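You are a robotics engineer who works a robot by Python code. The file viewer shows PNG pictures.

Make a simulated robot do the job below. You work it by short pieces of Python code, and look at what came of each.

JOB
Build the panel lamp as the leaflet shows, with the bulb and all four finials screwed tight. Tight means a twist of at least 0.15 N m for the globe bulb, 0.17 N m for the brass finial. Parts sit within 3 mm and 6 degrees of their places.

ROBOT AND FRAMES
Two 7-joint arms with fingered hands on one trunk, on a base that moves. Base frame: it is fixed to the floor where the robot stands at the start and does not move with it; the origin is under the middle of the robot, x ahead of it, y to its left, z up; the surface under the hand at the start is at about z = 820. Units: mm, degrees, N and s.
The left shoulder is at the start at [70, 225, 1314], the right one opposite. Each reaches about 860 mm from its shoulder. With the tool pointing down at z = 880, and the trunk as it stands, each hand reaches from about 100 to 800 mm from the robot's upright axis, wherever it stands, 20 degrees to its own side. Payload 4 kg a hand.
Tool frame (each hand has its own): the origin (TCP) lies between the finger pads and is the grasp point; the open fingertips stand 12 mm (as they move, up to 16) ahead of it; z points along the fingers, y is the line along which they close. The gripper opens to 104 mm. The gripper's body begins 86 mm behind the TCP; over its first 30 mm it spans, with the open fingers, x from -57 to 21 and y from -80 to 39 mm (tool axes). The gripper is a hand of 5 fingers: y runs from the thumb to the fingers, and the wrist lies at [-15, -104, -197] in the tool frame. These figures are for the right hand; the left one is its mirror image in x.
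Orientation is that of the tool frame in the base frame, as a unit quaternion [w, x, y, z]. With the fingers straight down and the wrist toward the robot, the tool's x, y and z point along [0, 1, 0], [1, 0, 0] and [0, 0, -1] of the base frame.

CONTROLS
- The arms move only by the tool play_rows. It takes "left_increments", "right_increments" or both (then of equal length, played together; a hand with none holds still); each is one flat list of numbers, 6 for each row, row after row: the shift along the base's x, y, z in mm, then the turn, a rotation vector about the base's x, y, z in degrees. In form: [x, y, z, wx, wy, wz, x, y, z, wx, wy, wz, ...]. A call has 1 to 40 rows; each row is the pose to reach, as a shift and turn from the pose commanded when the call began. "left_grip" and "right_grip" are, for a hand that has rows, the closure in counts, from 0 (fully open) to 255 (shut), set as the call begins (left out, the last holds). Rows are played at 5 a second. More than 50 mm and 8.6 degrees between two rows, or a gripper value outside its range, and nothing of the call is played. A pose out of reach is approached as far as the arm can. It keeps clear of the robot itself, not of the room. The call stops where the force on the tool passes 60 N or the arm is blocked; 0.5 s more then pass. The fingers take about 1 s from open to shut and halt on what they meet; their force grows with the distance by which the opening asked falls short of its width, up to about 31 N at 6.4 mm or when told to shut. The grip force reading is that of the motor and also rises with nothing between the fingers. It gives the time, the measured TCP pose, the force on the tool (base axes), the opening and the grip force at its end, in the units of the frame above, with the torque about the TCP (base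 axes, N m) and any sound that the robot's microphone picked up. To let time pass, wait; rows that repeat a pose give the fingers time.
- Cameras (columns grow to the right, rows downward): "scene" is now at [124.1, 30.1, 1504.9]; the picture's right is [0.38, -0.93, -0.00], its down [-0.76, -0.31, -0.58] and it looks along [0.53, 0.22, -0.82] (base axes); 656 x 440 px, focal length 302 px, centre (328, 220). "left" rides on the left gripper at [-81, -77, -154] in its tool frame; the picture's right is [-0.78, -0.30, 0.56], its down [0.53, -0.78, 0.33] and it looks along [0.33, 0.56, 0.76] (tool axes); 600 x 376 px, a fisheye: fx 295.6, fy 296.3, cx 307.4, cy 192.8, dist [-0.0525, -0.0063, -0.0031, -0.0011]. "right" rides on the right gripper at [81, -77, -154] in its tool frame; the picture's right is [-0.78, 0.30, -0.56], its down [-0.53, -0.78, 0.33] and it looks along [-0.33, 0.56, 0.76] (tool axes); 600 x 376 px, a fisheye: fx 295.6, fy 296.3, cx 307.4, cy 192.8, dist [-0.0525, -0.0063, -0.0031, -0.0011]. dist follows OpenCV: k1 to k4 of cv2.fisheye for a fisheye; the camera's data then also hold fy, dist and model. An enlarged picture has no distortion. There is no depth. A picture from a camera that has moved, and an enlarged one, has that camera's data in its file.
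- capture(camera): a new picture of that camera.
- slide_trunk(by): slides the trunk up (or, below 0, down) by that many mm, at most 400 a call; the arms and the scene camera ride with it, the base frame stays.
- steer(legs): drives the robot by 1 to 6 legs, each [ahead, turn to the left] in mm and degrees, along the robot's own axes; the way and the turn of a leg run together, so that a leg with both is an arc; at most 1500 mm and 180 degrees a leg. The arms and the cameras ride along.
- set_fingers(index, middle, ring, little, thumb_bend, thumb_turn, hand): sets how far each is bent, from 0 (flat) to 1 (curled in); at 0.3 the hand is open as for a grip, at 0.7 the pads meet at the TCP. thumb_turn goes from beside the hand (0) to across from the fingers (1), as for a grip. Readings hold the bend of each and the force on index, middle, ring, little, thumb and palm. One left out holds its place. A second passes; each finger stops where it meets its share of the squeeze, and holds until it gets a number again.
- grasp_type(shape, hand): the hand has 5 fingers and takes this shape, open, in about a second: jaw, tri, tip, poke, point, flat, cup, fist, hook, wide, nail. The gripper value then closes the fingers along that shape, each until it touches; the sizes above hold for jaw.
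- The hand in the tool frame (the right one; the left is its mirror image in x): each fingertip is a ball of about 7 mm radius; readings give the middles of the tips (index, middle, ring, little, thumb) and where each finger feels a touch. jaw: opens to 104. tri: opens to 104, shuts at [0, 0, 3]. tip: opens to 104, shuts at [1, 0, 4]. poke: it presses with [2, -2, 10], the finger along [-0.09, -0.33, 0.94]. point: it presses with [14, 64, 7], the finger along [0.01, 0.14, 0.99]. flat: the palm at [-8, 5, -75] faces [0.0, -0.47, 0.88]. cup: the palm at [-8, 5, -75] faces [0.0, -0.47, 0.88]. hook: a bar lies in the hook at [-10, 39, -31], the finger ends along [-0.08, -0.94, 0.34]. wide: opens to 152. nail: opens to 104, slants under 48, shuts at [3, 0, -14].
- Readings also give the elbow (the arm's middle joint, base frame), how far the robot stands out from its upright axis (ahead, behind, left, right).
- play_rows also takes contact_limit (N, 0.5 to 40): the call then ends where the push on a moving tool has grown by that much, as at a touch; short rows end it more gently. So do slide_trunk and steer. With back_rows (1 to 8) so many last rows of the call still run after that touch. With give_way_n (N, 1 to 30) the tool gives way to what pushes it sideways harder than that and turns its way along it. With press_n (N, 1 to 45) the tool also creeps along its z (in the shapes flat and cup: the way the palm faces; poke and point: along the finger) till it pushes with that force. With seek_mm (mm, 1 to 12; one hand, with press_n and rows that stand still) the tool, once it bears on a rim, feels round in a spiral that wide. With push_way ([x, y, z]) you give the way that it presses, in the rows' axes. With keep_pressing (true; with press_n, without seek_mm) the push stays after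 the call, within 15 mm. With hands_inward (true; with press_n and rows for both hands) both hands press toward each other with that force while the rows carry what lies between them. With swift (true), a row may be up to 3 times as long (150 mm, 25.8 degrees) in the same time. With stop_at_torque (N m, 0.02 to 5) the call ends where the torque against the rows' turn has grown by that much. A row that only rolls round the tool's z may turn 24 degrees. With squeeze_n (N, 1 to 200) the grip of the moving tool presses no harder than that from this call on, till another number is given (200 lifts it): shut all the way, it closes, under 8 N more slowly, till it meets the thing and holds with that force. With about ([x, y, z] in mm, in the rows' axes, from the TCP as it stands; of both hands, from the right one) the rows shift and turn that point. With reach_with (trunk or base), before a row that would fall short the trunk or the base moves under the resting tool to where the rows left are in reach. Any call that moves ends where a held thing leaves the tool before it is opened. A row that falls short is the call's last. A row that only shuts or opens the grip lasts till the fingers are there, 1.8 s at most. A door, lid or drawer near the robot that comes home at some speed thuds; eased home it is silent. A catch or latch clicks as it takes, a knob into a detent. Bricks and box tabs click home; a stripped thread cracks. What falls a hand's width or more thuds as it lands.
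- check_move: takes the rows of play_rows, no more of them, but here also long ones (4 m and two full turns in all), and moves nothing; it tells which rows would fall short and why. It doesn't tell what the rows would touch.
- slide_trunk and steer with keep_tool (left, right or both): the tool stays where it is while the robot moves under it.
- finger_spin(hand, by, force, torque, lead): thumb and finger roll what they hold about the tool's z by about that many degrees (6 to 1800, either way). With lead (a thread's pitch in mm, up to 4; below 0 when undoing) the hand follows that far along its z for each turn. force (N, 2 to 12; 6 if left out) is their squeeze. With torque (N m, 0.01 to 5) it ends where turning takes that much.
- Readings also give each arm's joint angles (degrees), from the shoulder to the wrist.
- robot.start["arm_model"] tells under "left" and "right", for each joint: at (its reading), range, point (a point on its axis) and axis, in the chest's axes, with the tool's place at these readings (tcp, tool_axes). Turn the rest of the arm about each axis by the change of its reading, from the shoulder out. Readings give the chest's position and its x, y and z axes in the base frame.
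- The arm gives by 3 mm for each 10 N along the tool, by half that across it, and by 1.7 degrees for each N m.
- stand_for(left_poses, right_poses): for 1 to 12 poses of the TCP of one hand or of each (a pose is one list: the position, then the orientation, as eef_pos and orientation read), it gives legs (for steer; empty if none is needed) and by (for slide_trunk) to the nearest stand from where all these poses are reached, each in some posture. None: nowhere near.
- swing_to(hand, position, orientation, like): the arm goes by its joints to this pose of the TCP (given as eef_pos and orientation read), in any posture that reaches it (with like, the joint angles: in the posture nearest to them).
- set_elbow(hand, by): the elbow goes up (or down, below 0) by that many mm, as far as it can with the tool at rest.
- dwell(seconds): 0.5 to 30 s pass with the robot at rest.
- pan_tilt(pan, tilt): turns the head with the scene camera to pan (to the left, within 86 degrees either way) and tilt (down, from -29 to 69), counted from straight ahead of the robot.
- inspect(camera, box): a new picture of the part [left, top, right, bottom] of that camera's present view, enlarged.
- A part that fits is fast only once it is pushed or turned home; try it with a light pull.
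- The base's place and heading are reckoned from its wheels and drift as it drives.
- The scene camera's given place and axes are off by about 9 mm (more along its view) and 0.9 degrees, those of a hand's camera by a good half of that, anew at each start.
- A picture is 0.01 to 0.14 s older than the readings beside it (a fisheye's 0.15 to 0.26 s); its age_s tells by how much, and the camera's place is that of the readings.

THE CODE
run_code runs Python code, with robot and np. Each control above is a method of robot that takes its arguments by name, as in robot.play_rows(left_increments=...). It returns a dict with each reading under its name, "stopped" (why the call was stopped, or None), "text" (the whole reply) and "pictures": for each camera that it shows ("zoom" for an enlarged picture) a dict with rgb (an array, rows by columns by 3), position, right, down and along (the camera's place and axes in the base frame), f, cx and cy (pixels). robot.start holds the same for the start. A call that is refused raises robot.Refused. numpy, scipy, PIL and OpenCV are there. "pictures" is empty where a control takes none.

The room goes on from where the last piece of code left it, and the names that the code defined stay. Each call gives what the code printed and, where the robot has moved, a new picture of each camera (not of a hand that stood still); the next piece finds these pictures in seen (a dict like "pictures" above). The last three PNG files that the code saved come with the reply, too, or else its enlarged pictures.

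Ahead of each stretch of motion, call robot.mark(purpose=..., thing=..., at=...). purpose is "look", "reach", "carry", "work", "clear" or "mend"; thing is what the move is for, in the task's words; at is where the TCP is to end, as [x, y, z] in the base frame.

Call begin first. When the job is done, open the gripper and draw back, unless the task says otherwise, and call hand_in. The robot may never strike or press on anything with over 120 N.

Request:
begin()

```text
The code runs in /workdir/runs/start0.
t: 0.0
left_eef_pos: [525.1, 131.1, 1109.4]
left_orientation: [0.0, 0.706, 0.708, 0.0]
left_contact_force: [0.1, -0.7, -0.3]
left_wrist_torque: [-0.01, -0.02, -0.02]
left_opening: 103.8
left_grasp_force: 0.0
left_shape: jaw
left_bend: [0.3, 0.3, 0.3, 0.3, 0.3, 0.97]
left_finger forces: [0.0, 0.0, 0.1, 0.0, 0.0, 0.1]
left_fingertips: [[-5.7, 57.8, 3.0], [11.2, 59.0, 4.2], [27.6, 60.2, 0.0], [43.3, 56.7, -19.4], [-0.1, -59.5, 2.0]]
left_joint angles: [36.7, 11.0, -23.3, 119.2, 10.9, -114.1, 28.2]
left_elbow: [278.7, 280.3, 1061.9]
right_eef_pos: [453.3, -184.3, 1076.4]
right_orientation: [0.0, 0.707, 0.707, -0.001]
right_contact_force: [-0.1, -0.4, -0.9]
right_wrist_torque: [-0.01, -0.04, -0.01]
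right_opening: 103.7
right_grasp_force: 0.0
right_shape: jaw
right_bend: [0.3, 0.3, 0.3, 0.3, 0.3, 0.97]
right_finger forces: [0.0, 0.0, 0.0, 0.1, 0.1, 0.0]
right_fingertips: [[6.0, 57.4, 2.3], [-10.6, 58.5, 3.4], [-28.2, 58.3, -0.4], [-42.5, 56.8, -19.5], [0.0, -59.0, 2.0]]
right_joint angles: [20.1, 13.3, -12.7, 135.1, 9.6, -115.1, 20.3]
right_elbow: [200.9, -296.8, 1017.4]
trunk travel left (down, up): [-810.0, 130.0]
robot x, y, heading: [0.7, 0.7, -0.1]
stands out: [601.0, 270.0, 346.0, 359.0]
chest position: [-0.1, 0.4, 1314.2]
chest axes: [[1.0, 0.0, -0.0002], [0.0, 1.0, 0.0], [0.0002, 0.0, 1.0]]
head pan, tilt: [22.1, 54.8]
at 0 s; pictures: scene, right, left
```

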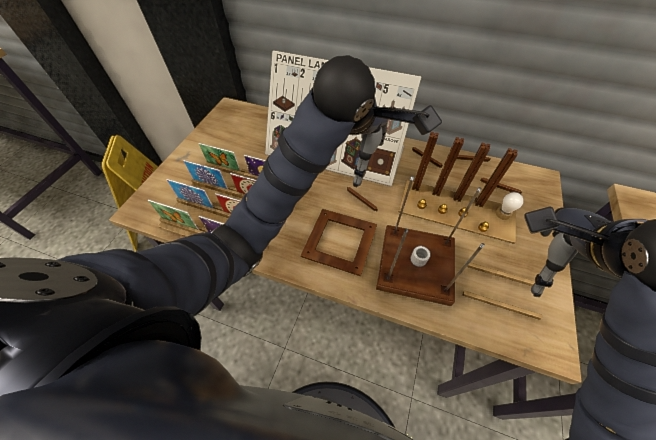

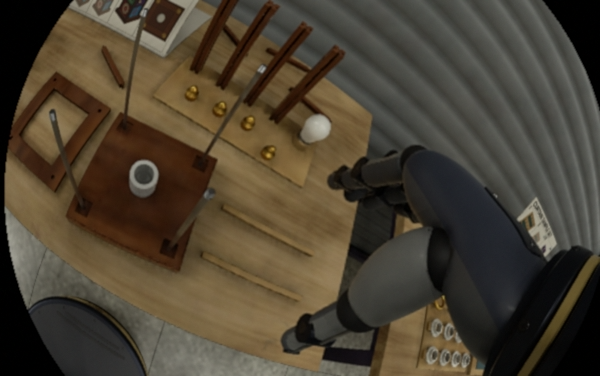

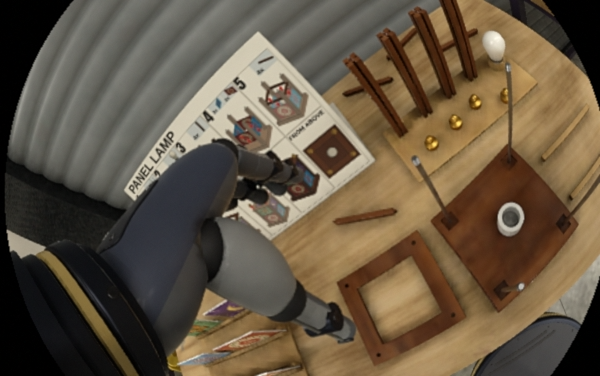

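```python
import numpy as np, json
from PIL import Image
print(robot.start.keys())
for k,v in robot.start['pictures'].items():
    print(k,{a:(b if a!='rgb' else b.shape) for a,b in v.items()})
print(json.dumps(robot.start['arm_model'],default=lambda o:o.tolist()))
r=robot.inspect(camera='scene',box=[255,40,435,190])
Image.fromarray(r['pictures']['zoom']['rgb']).save('a.png')
print({a:(b if a!='rgb' else b.shape) for a,b in r['pictures']['zoom'].items()})
r=robot.inspect(camera='left',box=[200,20,400,240])
Image.fromarray(r['pictures']['zoom']['rgb']).save('b.png')
r=robot.inspect(camera='scene',box=[370,120,550,320])
Image.fromarray(r['pictures']['zoom']['rgb']).save('c.png')
```

```text
dict_keys(['stopped', 'text', 't', 'left_eef_pos', 'left_orientation', 'left_contact_force', 'left_wrist_torque', 'left_opening', 'left_grasp_force', 'left_shape', 'left_bend', 'left_finger forces', 'left_fingertips', 'left_joint angles', 'left_elbow', 'right_eef_pos', 'right_orientation', 'right_contact_force', 'right_wrist_torque', 'right_opening', 'right_grasp_force', 'right_shape', 'right_bend', 'right_finger forces', 'right_fingertips', 'right_joint angles', 'right_elbow', 'trunk travel left (down, up)', 'robot x, y, heading', 'stands out', 'chest position', 'chest axes', 'head pan, tilt', 'pictures', 'arm_model'])
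scene {'position': array([ 124.1,   30.1, 1504.9]), 'right': array([ 3.769e-01, -9.263e-01, -1.000e-04]), 'down': array([-0.7568, -0.3079, -0.5767]), 'along': array([ 0.5341,  0.2174, -0.817 ]), 'f': 302.0, 'cx': 328.0, 'cy': 220.0, 'age_s': 0.023, 'rgb': (440, 656, 3)}
right {'position': array([ 375.6, -103.9, 1230.1]), 'right': array([ 0.2948, -0.7773,  0.5559]), 'down': array([-0.7778, -0.5331, -0.3329]), 'along': array([ 0.5551, -0.3342, -0.7617]), 'f': 295.6, 'cx': 307.4, 'cy': 192.8, 'fy': 296.3, 'dist': array([-0.0525, -0.0063, -0.0031, -0.0011]), 'model': 'fisheye', 'age_s': 0.241, 'rgb': (376, 600, 3)}
left {'position': array([ 447.7,   50.2, 1262.9]), 'right': array([-0.2956, -0.7757, -0.5576]), 'down': array([-0.7768,  0.5349, -0.3324]), 'along': array([ 0.5561,  0.3349, -0.7607]), 'f': 295.6, 'cx': 307.4, 'cy': 192.8, 'fy': 296.3, 'dist': array([-0.0525, -0.0063, -0.0031, -0.0011]), 'model': 'fisheye', 'age_s': 0.212, 'rgb': (376, 600, 3)}
{"left": {"at": [36.69, 10.99, -23.25, 119.18, 10.92, -114.13, 28.2], "range": [[-66.0, 170.0], [-23.0, 147.0], [-147.0, 147.0], [2.0, 144.0], [-164.0, 164.0], [-115.0, 115.0], [-172.0, 172.0]], "point": [[69.8, 155.0, 0.1], [69.8, 225.0, 0.1], [127.9, 243.9, -77.8], [279.0, 280.2, -249.9], [336.2, 236.9, -178.5], [419.7, 146.0, -7.6], [452.8, 146.0, -51.5]], "axis": [[0.0, -1.0, 0.0], [0.8018, 0.0, 0.5976], [-0.5867, -0.1906, 0.7871], [-0.2119, -0.902, -0.3763], [-0.3964, 0.4312, -0.8105], [-0.3772, -0.8814, -0.2845], [-0.6018, -0.0002, 0.7986]], "slides": [false, false, false, false, false, false, false], "tcp": [524.2, 131.1, -204.9], "tool_axes": [[-0.0002, 1.0, 0.0001], [1.0, 0.0002, 0.0], [0.0, 0.0001, -1.0]]}, "right": {"at": [20.08, 13.31, -12.66, 135.08, 9.62, -115.14, 20.27], "range": [[-66.0, 170.0], [-23.0, 147.0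], [-147.0, 147.0], [2.0, 144.0], [-164.0, 164.0], [-115.0, 115.0], [-172.0, 172.0]], "point": [[69.8, -155.0, 0.1], [69.8, -225.0, 0.1], [102.9, -247.8, -90.4], [198.8, -296.7, -295.8], [258.6, -265.8, -220.2], [347.7, -199.7, -41.0], [380.8, -199.7, -84.9]], "axis": [[0.0, -1.0, 0.0], [-0.9391, 0.0, -0.3436], [0.3343, -0.2302, -0.9139], [0.1286, -0.9495, 0.2862], [0.4225, 0.3136, 0.8504], [0.2767, -0.9381, 0.2085], [0.6019, 0.0, -0.7986]], "slides": [false, false, false, false, false, false, false], "tcp": [452.2, -184.7, -238.2], "tool_axes": [[0.0, 1.0, 0.0001], [1.0, 0.0, 0.0001], [0.0001, 0.0001, -1.0]]}}
{'position': array([ 124.1,   30.1, 1504.9]), 'right': array([ 3.769e-01, -9.263e-01, -1.000e-04]), 'down': array([-0.7568, -0.3079, -0.5767]), 'along': array([ 0.5341,  0.2174, -0.817 ]), 'f': 885.8, 'cx': 278.1, 'cy': 528.0, 'age_s': 0.023, 'rgb': (440, 656, 3)}
at 0 s; pictures: a.png, b.png, c.png
```

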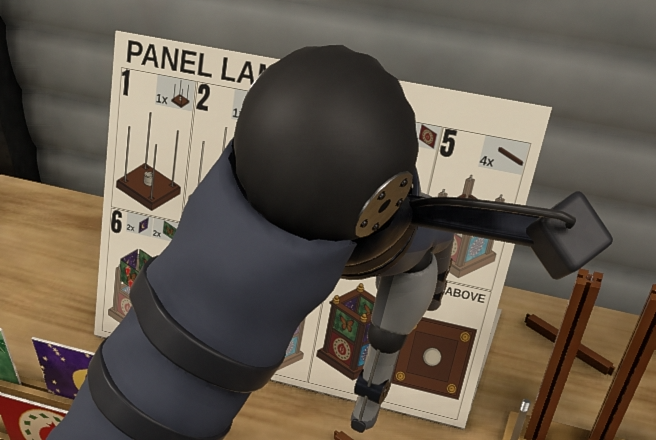

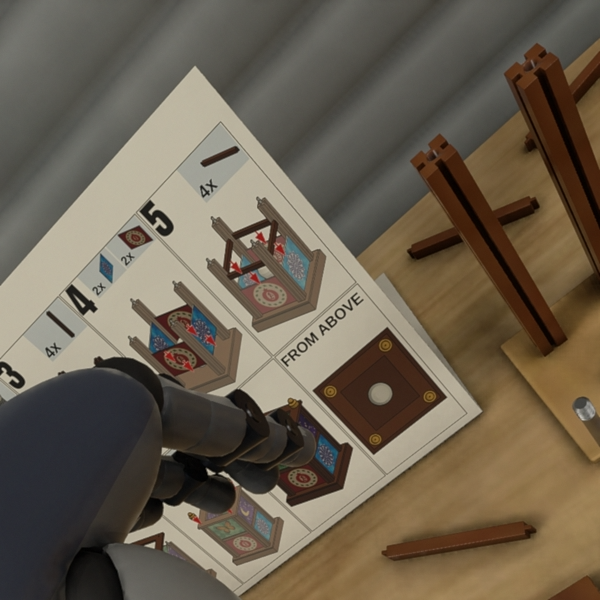

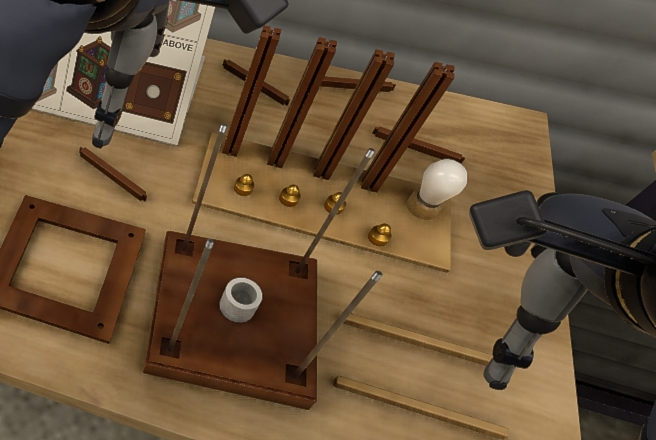

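```python
import cv2
from scipy.spatial.transform import Rotation as Rot
np.set_printoptions(precision=1,suppress=True,linewidth=150)
def ray(p,u,v):
    if p.get('model')=='fisheye':
        K=np.array([[p['f'],0,p['cx']],[0,p['fy'],p['cy']],[0,0,1.]])
        xy=cv2.fisheye.undistortPoints(np.array([[[u,v]]],float),K,np.array(p['dist'],float))[0,0]
    else:
        xy=np.array([(u-p['cx'])/p['f'],(v-p['cy'])/p.get('fy',p['f'])])
    d=xy[0]*np.array(p['right'])+xy[1]*np.array(p['down'])+np.array(p['along'])
    return np.array(p['position'],float),d/np.linalg.norm(d)
def onz(p,u,v,z):
    o,d=ray(p,u,v); return o+d*(z-o[2])/d[2]
def proj(p,X):
    X=np.array(X,float)-p['position']
    c=np.array([X@p['right'],X@p['down'],X@p['along']])
    if p.get('model')=='fisheye':
        r=np.hypot(c[0],c[1]);th=np.arctan2(r,c[2]);k=p['dist']
        td=th*(1+k[0]*th**2+k[1]*th**4+k[2]*th**6+k[3]*th**8)
        return np.array([p['cx']+p['f']*td*c[0]/r,p['cy']+p['fy']*td*c[1]/r])
    return np.array([p['cx']+p['f']*c[0]/c[2],p['cy']+p.get('fy',p['f'])*c[1]/c[2]])
def tri(*obs):
    A=np.zeros((3,3));b=np.zeros(3);L=[]
    for p,u,v in obs:
        o,d=ray(p,u,v);M=np.eye(3)-np.outer(d,d);A+=M;b+=M@o;L.append((o,M))
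    X=np.linalg.solve(A,b)
    return X,[round(float(np.linalg.norm(M@(X-o))),1) for o,M in L]
def zoom(cam,box,name=None):
    p=robot.inspect(camera=cam,box=[int(x) for x in box])['pictures']['zoom']
    if name: Image.fromarray(p['rgb']).save(name)
    return p
S0=robot.start['pictures']
s=S0['scene']
for n,(u,v) in dict(table_fl=(111,219),table_fr=(580,383),table_br=(560,170),table_bl=(225,98),leaf_bl=(266,170),leaf_br=(393,186),frame=(340,240),rail=(362,198),rack1=(175,225),rack2=(195,205),rack3=(220,170),bulb=(505,214),strip1=(465,293),strip1b=(540,317)).items():
    print(n,onz(s,u,v,820))
print('socket',tri((s,420,256),(S0['right'],143,175),(S0['left'],511,216)))
print('rod tips')
print(tri((s,411,179),(S0['left'],415,159)))
print(tri((s,478,190),(S0['right'],262,68),(S0['left'],509,65)))
print(tri((s,405,231),(S0['right'],52,113),(S0['left'],520,287)))
print(tri((s,483,245),(S0['right'],210,193)))
p1=zoom('scene',[130,130,280,250],'a.png')
p2=zoom('right',[60,80,260,280],'b.png')
p3=zoom('right',[160,0,360,200],'c.png')
```

```text
table_fl [347.5 773.  820. ]
table_fr [ 391.3 -408.   820. ]
table_br [1024.8 -390.6  820. ]
table_bl [958.3 801.4 820. ]
leaf_bl [676.6 465.4 820. ]
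leaf_br [761.9  78.1 820. ]
frame [523.7 158.4 820. ]
rail [682.3 149.9 820. ]
rack1 [398.1 594.9 820. ]
rack2 [476.6 586.7 820. ]
rack3 [622.1 599.3 820. ]
bulb [ 778.8 -241.4  820. ]
strip1 [ 498.  -168.4  820. ]
strip1b [ 503.8 -333.3  820. ]
socket (array([515.9, -38.8, 876.5]), [4.8, 4.0, 3.9])
rod tips
(array([ 558.8,   38.5, 1070.2]), [5.7, 5.7])
(array([ 596. ,  -93.9, 1050.5]), [3.8, 0.2, 3.8])
(array([ 439.2,   17.7, 1058.7]), [5.9, 3.9, 5.5])
(array([ 451.2, -112.5, 1076.1]), [3.1, 3.1])
at 0 s; pictures: a.png, b.png, c.png
```

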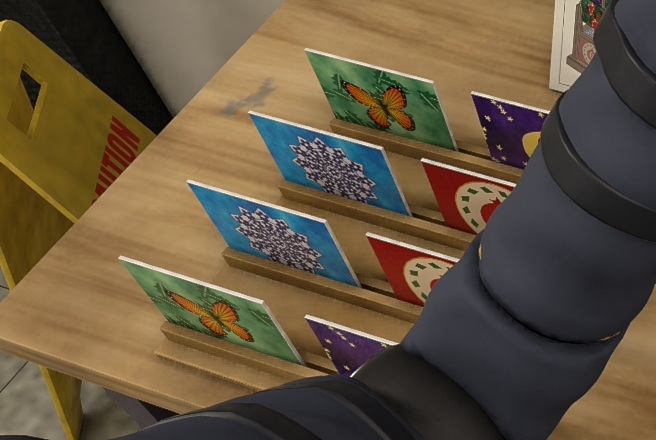

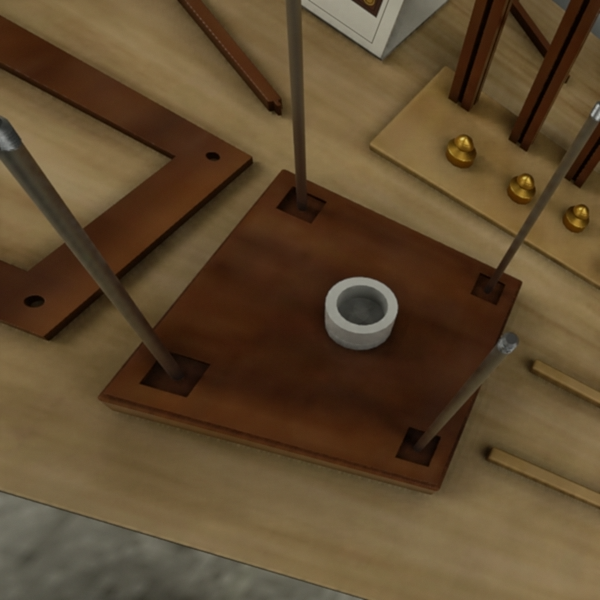

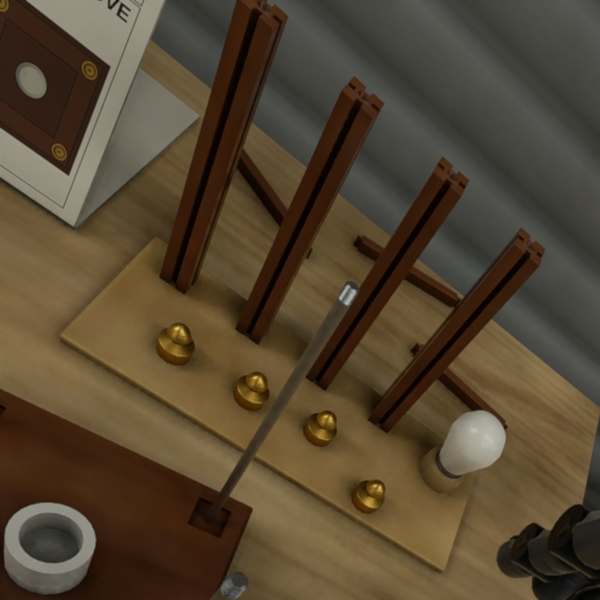

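```python
ST={'r':robot.start}
def q2R(q): return Rot.from_quat([q[1],q[2],q[3],q[0]])
def R2q(R):
    q=R.as_quat(); return [float(q[3]),float(q[0]),float(q[1]),float(q[2])]
def pose(h):
    r=ST['r']; return np.array(r[h+'_eef_pos'],float),q2R(r[h+'_orientation'])
def upd(r):
    if 'left_eef_pos' in r: ST['r']=r
    return r
def show(r,h,full=False):
    ks=['eef_pos','contact_force','wrist_torque','opening','grasp_force','finger forces','joint angles']
    print('t',r.get('t'),'stopped:',r['stopped'])
    print('  '+' | '.join(f"{k} {r.get(h+'_'+k)}" for k in ks))
    extra=[l for l in r['text'].split('\n') if not l.startswith(('left_','right_','t:','trunk travel','robot x','stands out','chest ','head pan'))]
    if extra: print('  ',extra)
    if full: print(r['text'])
def axesR(z,y):
    z=np.array(z,float);z/=np.linalg.norm(z);y=np.array(y,float);y-=z*(y@z);y/=np.linalg.norm(y)
    return Rot.from_matrix(np.column_stack([np.cross(y,z),y,z]))
DOWN=axesR([0,0,-1],[1,0,0])
def path(P0,R0,wps,v=40.,w=7.,blend=40.,n=None):
    """smooth rows through waypoints [(P,R)], corners rounded; v mm/row and w deg/row at the peak"""
    Ps=[np.array(P0,float)]+[np.array(p,float) for p,_ in wps];Rs=[R0]
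    for _,r in wps: Rs.append(r if r is not None else Rs[-1])
    T=[0.]
    for i in range(1,len(Ps)):
        T.append(T[-1]+max(np.linalg.norm(Ps[i]-Ps[i-1])/v,np.degrees((Rs[i]*Rs[i-1].inv()).magnitude())/w,1e-3))
    T=np.array(T);L=T[-1]
    def at(t):
        t=min(max(t,0),L);i=min(np.searchsorted(T,t,side='right')-1,len(T)-2);a=(t-T[i])/(T[i+1]-T[i])
        return Ps[i]+(Ps[i+1]-Ps[i])*a,Rot.from_rotvec((Rs[i+1]*Rs[i].inv()).as_rotvec()*a)*Rs[i]
    def sm(t):
        hw=min(blend/v,t,L-t)
        if hw<1e-6: return at(t)
        q=[at(t+x) for x in np.linspace(-hw,hw,9)]
        return np.mean([a for a,_ in q],0),Rot.concatenate([b for _,b in q]).mean()
    ra=min(1.5,L)
    N=n or max(2,int(np.ceil(L+ra)))
    tt=np.linspace(0,1,N*20+1);k=min(0.5,ra/(L+ra)+1e-6)
    vel=np.minimum(1,np.minimum(tt/k,(1-tt)/k));s_=np.concatenate([[0],np.cumsum((vel[1:]+vel[:-1])/2)]);s_=s_/s_[-1]*L
    return [sm(s_[20*j]) for j in range(1,N+1)]
def torows(P0,R0,poses):
    return [float(x) for P,R in poses for x in list(P-P0)+list(np.degrees((R*R0.inv()).as_rotvec()))]
def plan(h,wps,**k):
    P0,R0=pose(h);return torows(P0,R0,path(P0,R0,wps,**k))
def check(h,wps,**k):
    rows=plan(h,wps,**k)
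    r=robot.check_move(**{h+'_increments':rows});print(len(rows)//6,'rows:',r['text']);return r
def go(h,wps,grip=None,v=40.,w=7.,blend=40.,n=None,hold=0,quiet=False,**kw):
    rows=plan(h,wps,v=v,w=w,blend=blend,n=n);rows+=rows[-6:]*hold
    a={h+'_increments':rows}
    if grip is not None:a[h+'_grip']=grip
    r=upd(robot.play_rows(**a,**kw))
    if not quiet: show(r,h)
    return r
check('left',[([370,520,1090],DOWN)])
robot.mark(purpose='look',thing='leaflet and panels',at=[370,520,1090])
r=go('left',[([370,520,1090],DOWN)])
print(r['text'])
```

```text
12 rows: every row is in reach
left fingertips at the last pose, as now bent (base frame): [[427.0, 514.0, 1087.0], [428.0, 531.0, 1086.0], [429.0, 548.0, 1090.0], [426.0, 563.0, 1109.0], [310.0, 520.0, 1088.0]]
t 3.0 stopped: None
  eef_pos [369.1, 520.6, 1089.6] | contact_force [-0.9, -0.5, 1.0] | wrist_torque [-0.06, 0.01, 0.01] | opening 103.8 | grasp_force 0.1 | finger forces [0.0, 0.1, 0.1, 0.1, 0.0, 0.0] | joint angles [-16.4, 46.4, 50.4, 117.4, 63.4, -91.8, -7.9]
   ["left joints allow a turn about the tool's z of: [110.0, -100.0]"]
t: 3.0
left_eef_pos: [369.1, 520.6, 1089.6]
left_orientation: [0.0, 0.706, 0.708, 0.0]
left_contact_force: [-0.9, -0.5, 1.0]
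left_wrist_torque: [-0.06, 0.01, 0.01]
left_opening: 103.8
left_grasp_force: 0.1
left_shape: jaw
left_bend: [0.3, 0.3, 0.3, 0.3, 0.3, 0.97]
left_finger forces: [0.0, 0.1, 0.1, 0.1, 0.0, 0.0]
left_fingertips: [[-5.7, 57.8, 3.0], [11.2, 59.0, 4.2], [27.6, 60.2, 0.0], [43.3, 56.7, -19.4], [-0.1, -59.5, 2.0]]
left_joint angles: [-16.4, 46.4, 50.4, 117.4, 63.4, -91.8, -7.9]
left_elbow: [21.5, 473.6, 1103.3]
right_eef_pos: [453.4, -184.2, 1076.3]
right_orientation: [0.0, 0.707, 0.707, -0.001]
right_contact_force: [-1.2, -1.3, 0.1]
right_wrist_torque: [0.0, -0.01, 0.0]
right_opening: 103.7
right_grasp_force: 0.1
right_shape: jaw
right_bend: [0.3, 0.3, 0.3, 0.3, 0.3, 0.97]
right_finger forces: [0.0, 0.0, 0.1, 0.1, 0.1, 0.0]
right_fingertips: [[6.0, 57.4, 2.3], [-10.6, 58.5, 3.4], [-28.2, 58.3, -0.4], [-42.5, 56.8, -19.5], [0.0, -59.0, 2.0]]
right_joint angles: [20.0, 13.3, -12.7, 135.0, 9.6, -115.0, 20.3]
right_elbow: [197.9, -298.1, 1019.6]
left joints allow a turn about the tool's z of: [110.0, -100.0]
trunk travel left (down, up): [-810.0, 130.0]
robot x, y, heading: [0.7, 0.7, -0.1]
stands out: [529.0, 270.0, 583.0, 359.0]
chest position: [0.4, -0.3, 1314.3]
chest axes: [[1.0, 0.0, 0.0], [0.0, 1.0, -0.0001], [0.0, 0.0001, 1.0]]
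head pan, tilt: [22.1, 54.8]
at 3 s; pictures: scene, left
```

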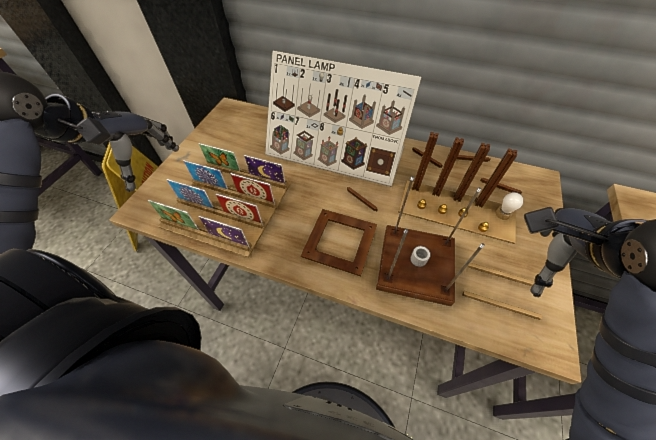

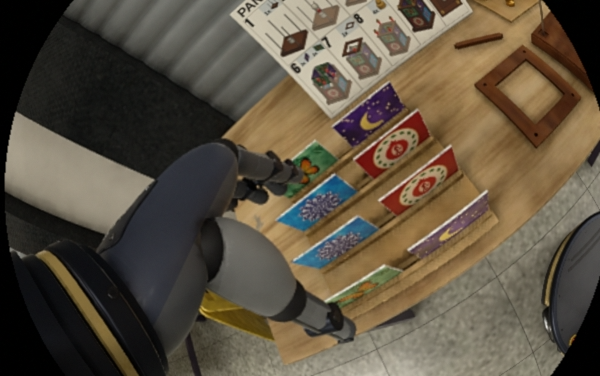

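```python
S1=dict(seen)
p=zoom('scene',[255,45,435,190],'a.png')
p=zoom('scene',[265,60,355,125],'b.png')
p=zoom('scene',[335,72,425,140],'c.png')
print(p['f'])
```

```text
1953.9
at 3 s; pictures: a.png, b.png, c.png
```

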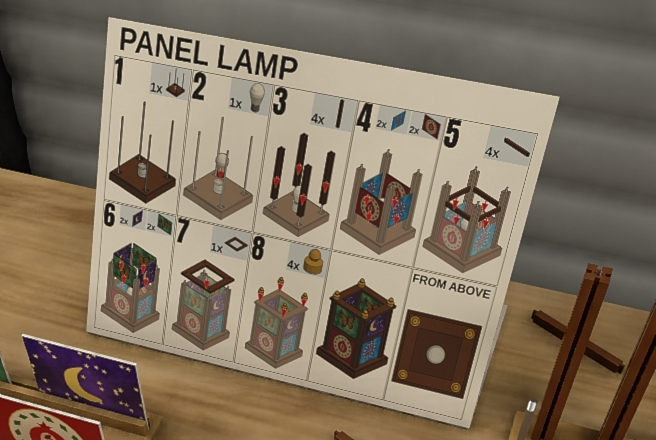

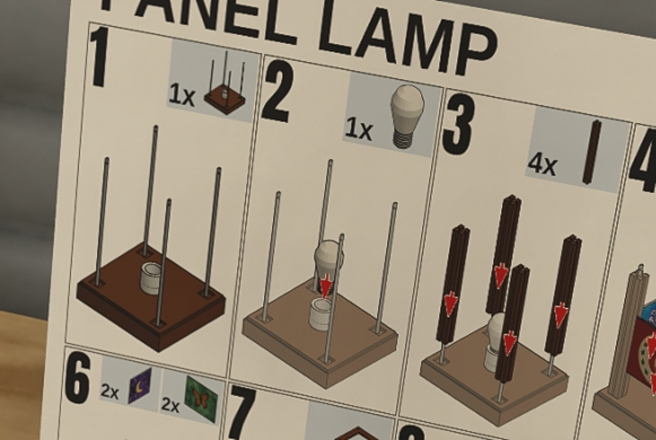

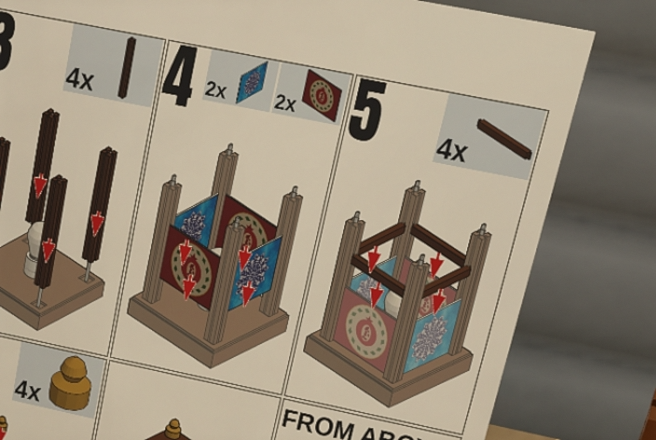

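```python
p=zoom('scene',[262,108,345,175],'a.png')
p=zoom('scene',[325,120,410,188],'b.png')
p=zoom('scene',[140,135,295,260],'c.png')
```

```text
at 3 s; pictures: a.png, b.png, c.png
```

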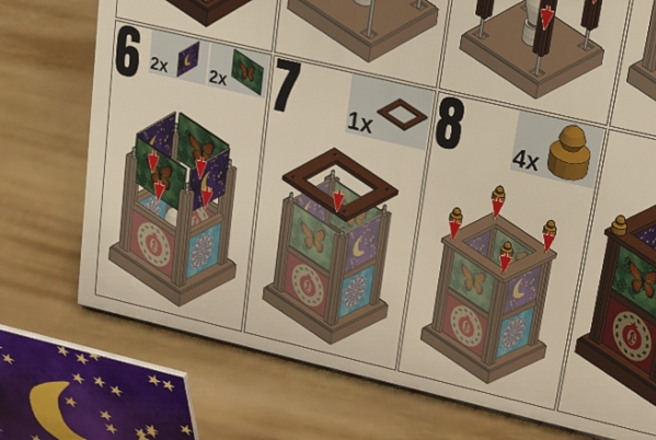

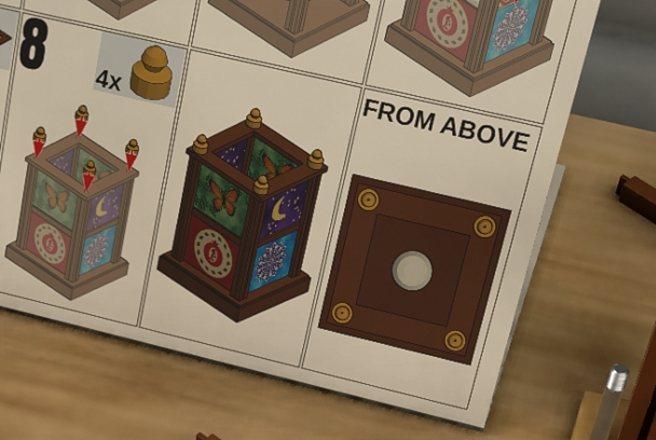

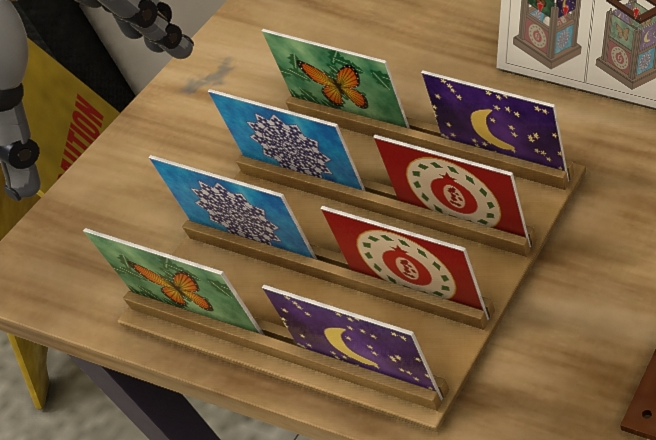

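```python
Z={}
Z['s_base']=zoom('scene',[365,205,475,315],'a.png')
Z['s_tray']=zoom('scene',[400,165,535,250],'b.png')
Z['s_posts']=zoom('scene',[405,122,535,208],'c.png')
for k in Z: print(k,Z[k]['f'],Z[k]['cx'],Z[k]['cy'],Z[k]['rgb'].shape)
```

```text
s_base 1207.9 -40.0 60.0 (440, 656, 3)
s_tray 1467.3 -349.9 280.7 (440, 656, 3)
s_posts 1523.8 -388.6 497.5 (440, 656, 3)
at 3 s; pictures: a.png, b.png, c.png
```

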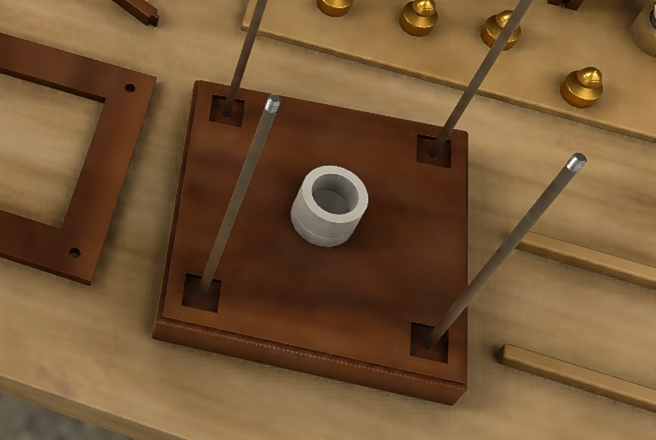

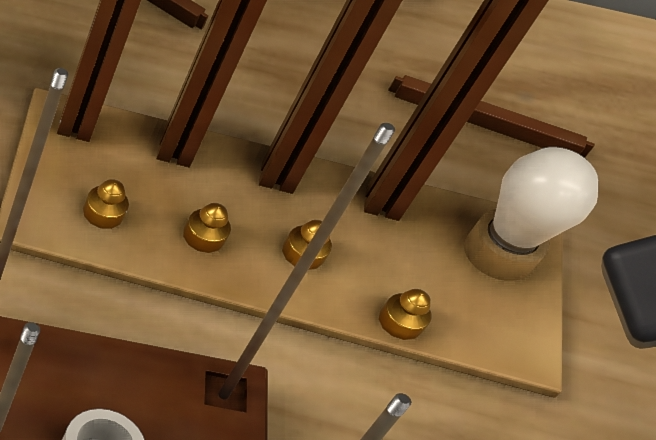

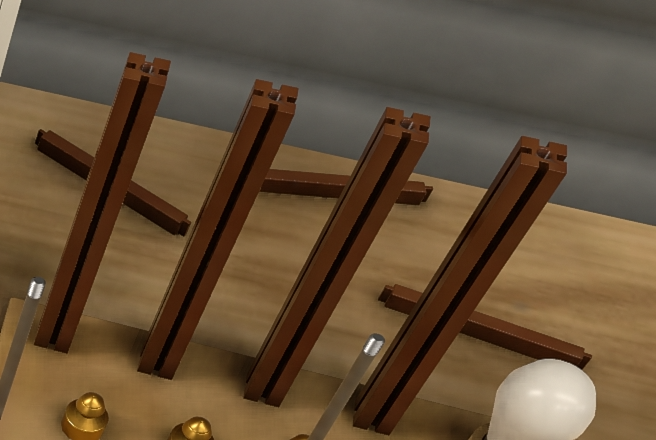

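```python
from PIL import ImageDraw
def campose(cam):
    return robot.capture(camera=cam)['pictures'][cam]
def zat(cam,X,pic=None,mag=6.):
    pic=pic or campose(cam)
    u,v=proj(pic,X);H,W=pic['rgb'].shape[:2]
    if cam=='scene': w,h=W/mag/2,H/mag/2
    else: w=h=600/mag/2
    u=min(max(u,w),W-w);v=min(max(v,h),H-h)
    return zoom(cam,[round(u-w),round(v-h),round(u+w),round(v+h)])
for cam,X in [('right',[520,-40,850]),('left',[520,160,825])]:
    p=zat(cam,X);print({a:(np.round(b,4).tolist() if a!='rgb' else b.shape) for a,b in p.items()})
a=zat('scene',[730,-100,1040],mag=10);b=zat('right',[730,-100,1040],mag=10);c=zat('right',[740,-215,880],mag=8)
Image.fromarray(a['rgb']).save('a.png');Image.fromarray(b['rgb']).save('b.png');Image.fromarray(c['rgb']).save('c.png')
```

```text
{'position': [375.7, -103.8, 1230.0], 'right': [0.2948, -0.7773, 0.5559], 'down': [-0.7779, -0.533, -0.3328], 'along': [0.555, -0.3343, -0.7617], 'f': 1112.2, 'cx': 1048.6, 'cy': 374.6, 'age_s': 0.227, 'rgb': (600, 600, 3)}
{'position': [291.2, 440.7, 1244.1], 'right': [-0.2966, -0.7756, -0.5572], 'down': [-0.7781, 0.5345, -0.33], 'along': [0.5537, 0.3357, -0.7621], 'f': 315.5, 'cx': -76.9, 'cy': 676.6, 'age_s': 0.198, 'rgb': (600, 600, 3)}
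at 3 s; pictures: a.png, b.png, c.png
```

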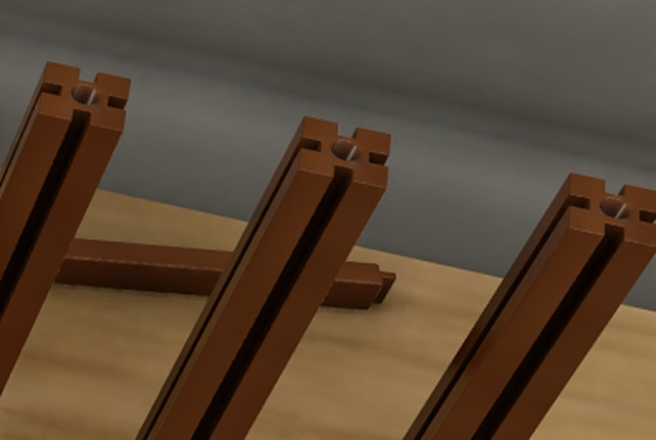

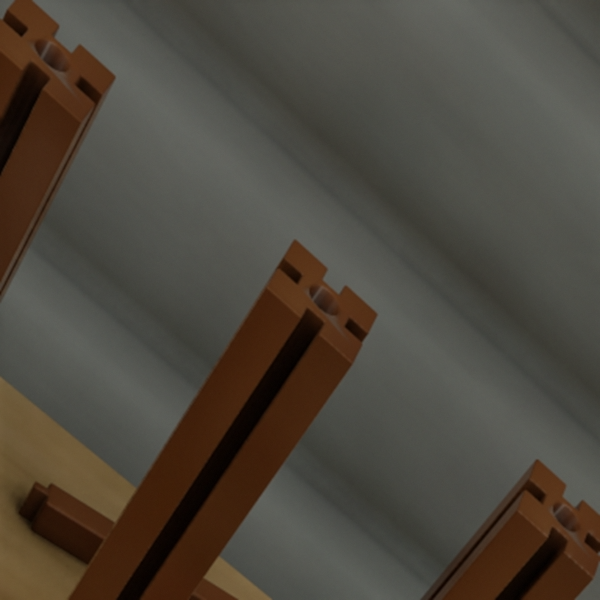

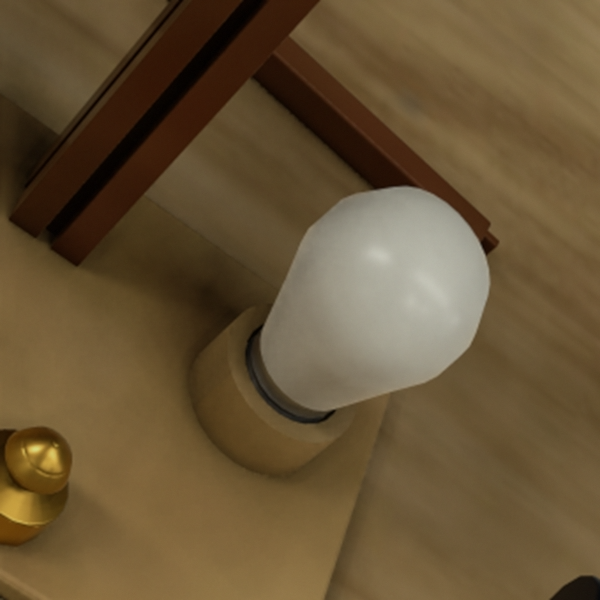

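```python
CAL={c:np.zeros(6) for c in ['scene','left','right']}   # rot (rad), trans (mm) in camera axes
def nomR(p):
    M=np.column_stack([p['right'],p['down'],p['along']]);U,_,Vt=np.linalg.svd(M);return U@Vt
def truecam(cam,pos,Rn,cal=None):
    c=(cal or CAL)[cam];return np.array(pos)+Rn@c[3:],Rn@Rot.from_rotvec(c[:3]).as_matrix()
def camproj(p,C):
    C=np.atleast_2d(C)
    if p.get('model')=='fisheye':
        r=np.hypot(C[:,0],C[:,1])+1e-12;th=np.arctan2(r,C[:,2]);k=p['dist']
        td=th*(1+k[0]*th**2+k[1]*th**4+k[2]*th**6+k[3]*th**8)
        return np.column_stack([p['cx']+p['f']*td*C[:,0]/r,p['cy']+p['fy']*td*C[:,1]/r])
    return np.column_stack([p['cx']+p['f']*C[:,0]/C[:,2],p['cy']+p.get('fy',p['f'])*C[:,1]/C[:,2]])
PIXOFF=-0.5
def view(cam,X,span,size=(200,200),pic=None,up=(0,0,1),src=None):
    """virtual pinhole view aimed at X, span mm wide at X; resampled from an enlarged picture"""
    pic=pic or campose(cam);Rn=nomR(pic);o,Rt=truecam(cam,pic['position'],Rn)
    d=np.array(X,float)-o;D=np.linalg.norm(d);a=d/D
    rt=np.cross(a,up);rt/=np.linalg.norm(rt);dn=np.cross(a,rt);Rv=Rt.T@np.column_stack([rt,dn,a])
    W,H=size;f=W*D/span
    uu,vv=np.meshgrid(np.arange(W),np.arange(H))
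    C=np.column_stack([(uu.ravel()-W/2)/f,(vv.ravel()-H/2)/f,np.ones(W*H)])@Rv.T
    if src is None:
        q=camproj(pic,C[::7]);h_,w_=pic['rgb'].shape[:2]
        b=[np.floor(q[:,0].min())-1,np.floor(q[:,1].min())-1,np.ceil(q[:,0].max())+1,np.ceil(q[:,1].max())+1]
        b=[max(0,b[0]),max(0,b[1]),min(w_,b[2]),min(h_,b[3])]
        try: z=zoom(cam,b)
        except Exception as e: z=pic
    else: z=src
    q=camproj(z,C).astype(np.float32)+np.float32(PIXOFF)
    img=cv2.remap(np.ascontiguousarray(z['rgb']),q[:,0].reshape(H,W),q[:,1].reshape(H,W),cv2.INTER_CUBIC)
    return dict(cam=cam,pos=np.array(pic['position'],float),Rn=Rn,Rv=Rv,f=f,W=W,H=H,rgb=img,state=ST['r'])
def vob(V,u,v):
    c=V['Rv']@np.array([(u-V['W']/2)/V['f'],(v-V['H']/2)/V['f'],1.]);return dict(cam=V['cam'],pos=V['pos'],Rn=V['Rn'],c=c/np.linalg.norm(c))
def oray(ob,cal=None):
    o,R=truecam(ob['cam'],ob['pos'],ob['Rn'],cal);return o,R@ob['c']
def vproj(V,X):
    o,R=truecam(V['cam'],V['pos'],V['Rn']);c=(np.atleast_2d(X)-o)@(R@V['Rv'])
    return np.column_stack([V['W']/2+V['f']*c[:,0]/c[:,2],V['H']/2+V['f']*c[:,1]/c[:,2]])
def vplane(V,u,v,z,n=(0,0,1)):
    o,d=oray(vob(V,u,v));n=np.array(n,float);return o+d*(z-o@n)/(d@n)
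def otri(obs):
    A=np.zeros((3,3));b=np.zeros(3);L=[]
    for ob in obs:
        o,d=oray(ob);M=np.eye(3)-np.outer(d,d);A+=M;b+=M@o;L.append((o,M))
    X=np.linalg.solve(A,b);return X,[round(float(np.linalg.norm(M@(X-o))),1) for o,M in L]
def bright(img,g=0.7): return (255*(img/255.)**g).astype(np.uint8)
def montage(Vs,names,cols,fn,g=0.75):
    W,H=Vs[0]['W'],Vs[0]['H'];rows=-(-len(Vs)//cols);im=Image.new('RGB',(W*cols,H*rows));dr=ImageDraw.Draw(im)
    for i,(V,n) in enumerate(zip(Vs,names)):
        x,y=W*(i%cols),H*(i//cols);im.paste(Image.fromarray(bright(V['rgb'],g)),(x,y));dr.text((x+3,y+2),n,fill=(255,255,0));dr.rectangle([x,y,x+W,y+H],outline=(0,0,0))
        for a,b in [(3,8),(-8,-3)]:
            dr.line([x+W/2+a,y+H/2,x+W/2+b,y+H/2],fill=(0,255,0));dr.line([x+W/2,y+H/2+a,x+W/2,y+H/2+b],fill=(0,255,0))
    im.save(fn);return dict(Vs=dict(zip(names,Vs)),idx={n:i for i,n in enumerate(names)},cols=cols,W=W,H=H)
def mont(cam,names,fn,span=50,cols=5,size=200,pts=None):
    pic=campose(cam);pts=pts or LM
    return montage([view(cam,pts[n],span,(size,size),pic) for n in names],names,cols,fn)
OBS=[]
def mpick(M,picks,store=True):
    out={}
    for n,(u,v) in picks.items():
        i=M['idx'][n];ob=vob(M['Vs'][n],u-M['W']*(i%M['cols']),v-M['H']*(i//M['cols']));ob['name']=n;out[n]=ob
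        if store: OBS.append(ob)
    return out
sb,stv,sp=Z['s_base'],Z['s_tray'],Z['s_posts']
LM={}
LM['rodFL']=onz(sb,273,100,1062);LM['rodFR']=onz(sb,578,158,1062);LM['rodBL']=onz(stv,60,72,1062);LM['rodBR']=onz(stv,385,128,1062)
for i,(u,v) in enumerate([(148,66),(276,95),(408,124),(544,153)]): LM['post%d'%i]=onz(sp,u,v,1035)
LM['fhBR']=onz(sb,130,88,828);LM['fhFR']=onz(sb,75,253,828);LM['fhBL']=onz(s,325,213,828);LM['fhFL']=onz(s,307,250,828)
LM['sock']=onz(sb,335,193,875)
LM['trayFR']=onz(stv,560,390,828);LM['strip']=onz(sb,505,346,828)
for i,(u,v) in enumerate([(112,188),(213,212),(312,228),(416,298)]): LM['fin%d'%i]=onz(stv,u,v,852)
LM['bulb']=onz(stv,553,190,895)
for k in LM: print(k,LM[k])
names=list(LM)
M1=mont('scene',names,'a.png',span=60);M2=mont('right',names,'b.png',span=60)
```

```text
rodFL [ 445.9   12.7 1062. ]
rodFR [ 465.8 -114.4 1062. ]
rodBL [ 574.9   31.6 1062. ]
rodBR [ 593.8  -95.6 1062. ]
post0 [ 758.4   14.6 1035. ]
post1 [ 760.2  -44.4 1035. ]
post2 [ 762.5 -103.2 1035. ]
post3 [ 765.5 -161.8 1035. ]
fhBR [588.9  95.3 828. ]
fhFR [458.7  89.8 828. ]
fhBL [585.6 227.  828. ]
fhFL [459.1 224.6 828. ]
sock [530.7 -44.4 875. ]
trayFR [ 684.7 -269.3  828. ]
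strip [ 497.1 -164.2  828. ]
fin0 [710.7 -15.7 852. ]
fin1 [714.9 -72.1 852. ]
fin2 [ 724.3 -125.4  852. ]
fin3 [ 696.8 -183.9  852. ]
bulb [ 759.3 -230.6  895. ]
at 3 s; pictures: a.png, b.png
```

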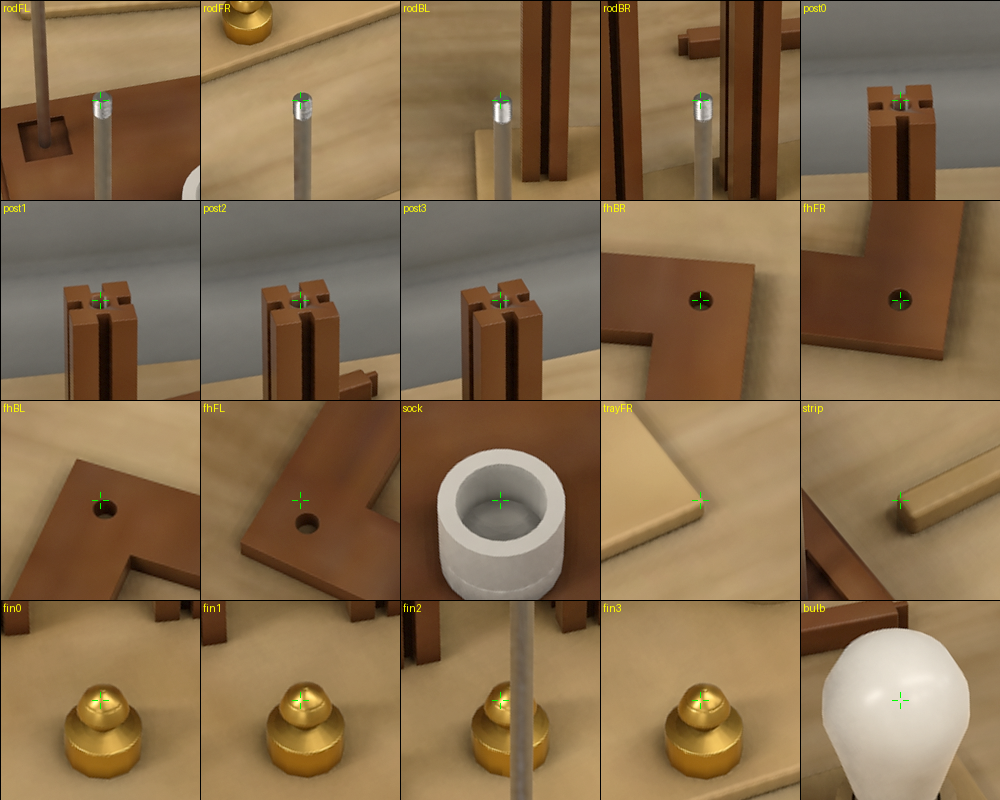

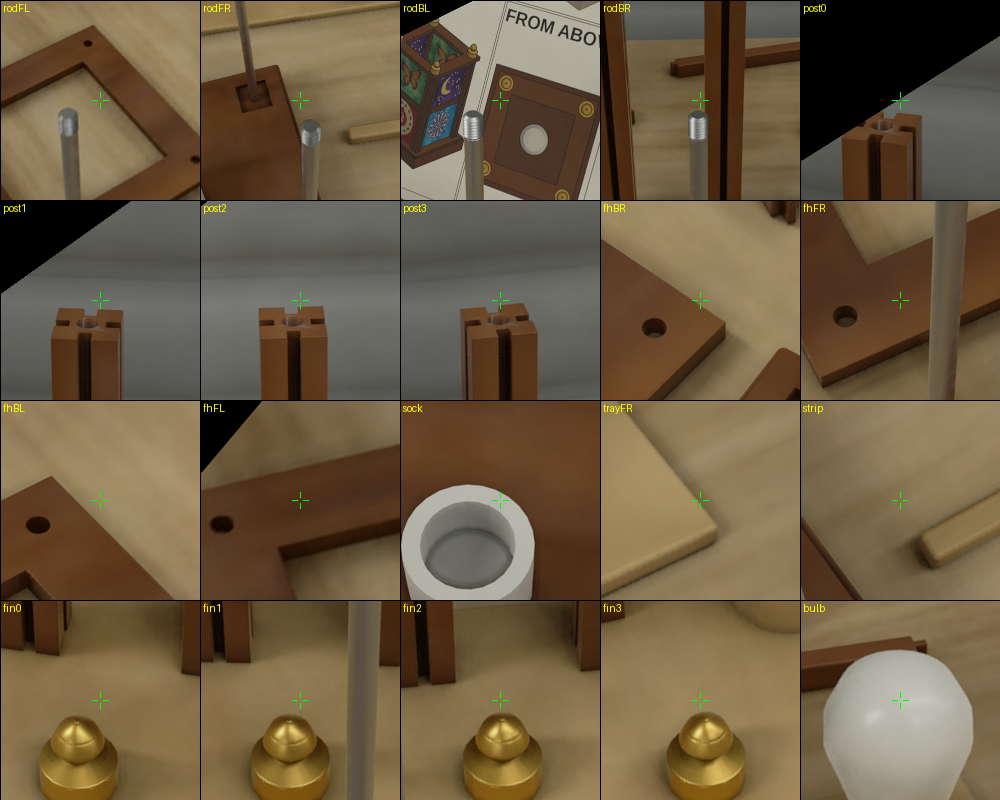

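```python
mpick(M1,dict(rodFL=(102,98),rodFR=(302,99),rodBL=(502,100),rodBR=(702,98),post0=(900,103),post1=(99,301),post2=(299,301),post3=(500,301),fhBR=(701,300),fhFR=(900,299),fhBL=(105,509),fhFL=(307,523),sock=(501,502),fin0=(103,707),fin1=(305,705),fin3=(703,706),bulb=(896,702)))
mpick(M2,dict(rodFL=(68,114),rodFR=(311,126),rodBL=(473,115),rodBR=(698,115),post0=(882,125),post1=(88,322),post2=(293,321),post3=(497,319),fhBR=(654,327),fhFR=(845,315),fhBL=(38,524),fhFL=(222,523),sock=(468,544),fin0=(78,740),fin1=(290,739),fin2=(502,737),fin3=(706,737),bulb=(898,725)))
pr=zoom('scene',[140,135,295,260])
pc=dict(g0L=(84,231),g0R=(222,272),p0L=(263,287),p0R=(413,334),b1L=(150,157),b1R=(283,193),r1L=(322,208),r1R=(466,248),b2L=(209,91),b2R=(338,124),r2L=(375,136),r2R=(512,172),g3L=(263,31),g3R=(386,59),p3L=(422,72),p3R=(555,105))
for k,(u,v) in pc.items(): LM[k]=onz(pr,u,v,922);print(k,LM[k])
names=list(pc)+['fhBR','fhFR','fhBL','fhFL']
M3=mont('scene',names,'a.png',span=60);M4=mont('left',names,'b.png',span=60)
names=['rodFL','rodFR','rodBL','rodBR','sock','post0','post1','fhBR','fhFR','fhBL','fhFL','fin0','fin1','fin2','bulb']
M5=montage([view('left',LM[n],60,(200,200),S0['left'],src=S0['left']) for n in names],names,5,'c.png')
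```

```text
g0L [392.  620.3 922. ]
g0R [398.9 507.9 922. ]
p0L [398.9 474.2 922. ]
p0R [404.3 359.9 922. ]
b1L [466.6 623.9 922. ]
b1R [474.3 511.6 922. ]
r1L [473.  477.3 922. ]
r1R [480.1 363.6 922. ]
b2L [540.3 627.3 922. ]
b2R [548.  513.9 922. ]
r2L [547.8 481.  922. ]
r2R [554.7 367.9 922. ]
g3L [614.3 630.5 922. ]
g3R [623.5 519.2 922. ]
p3L [621.4 484.7 922. ]
p3R [628.3 370.4 922. ]
at 3 s; pictures: a.png, b.png, c.png
```

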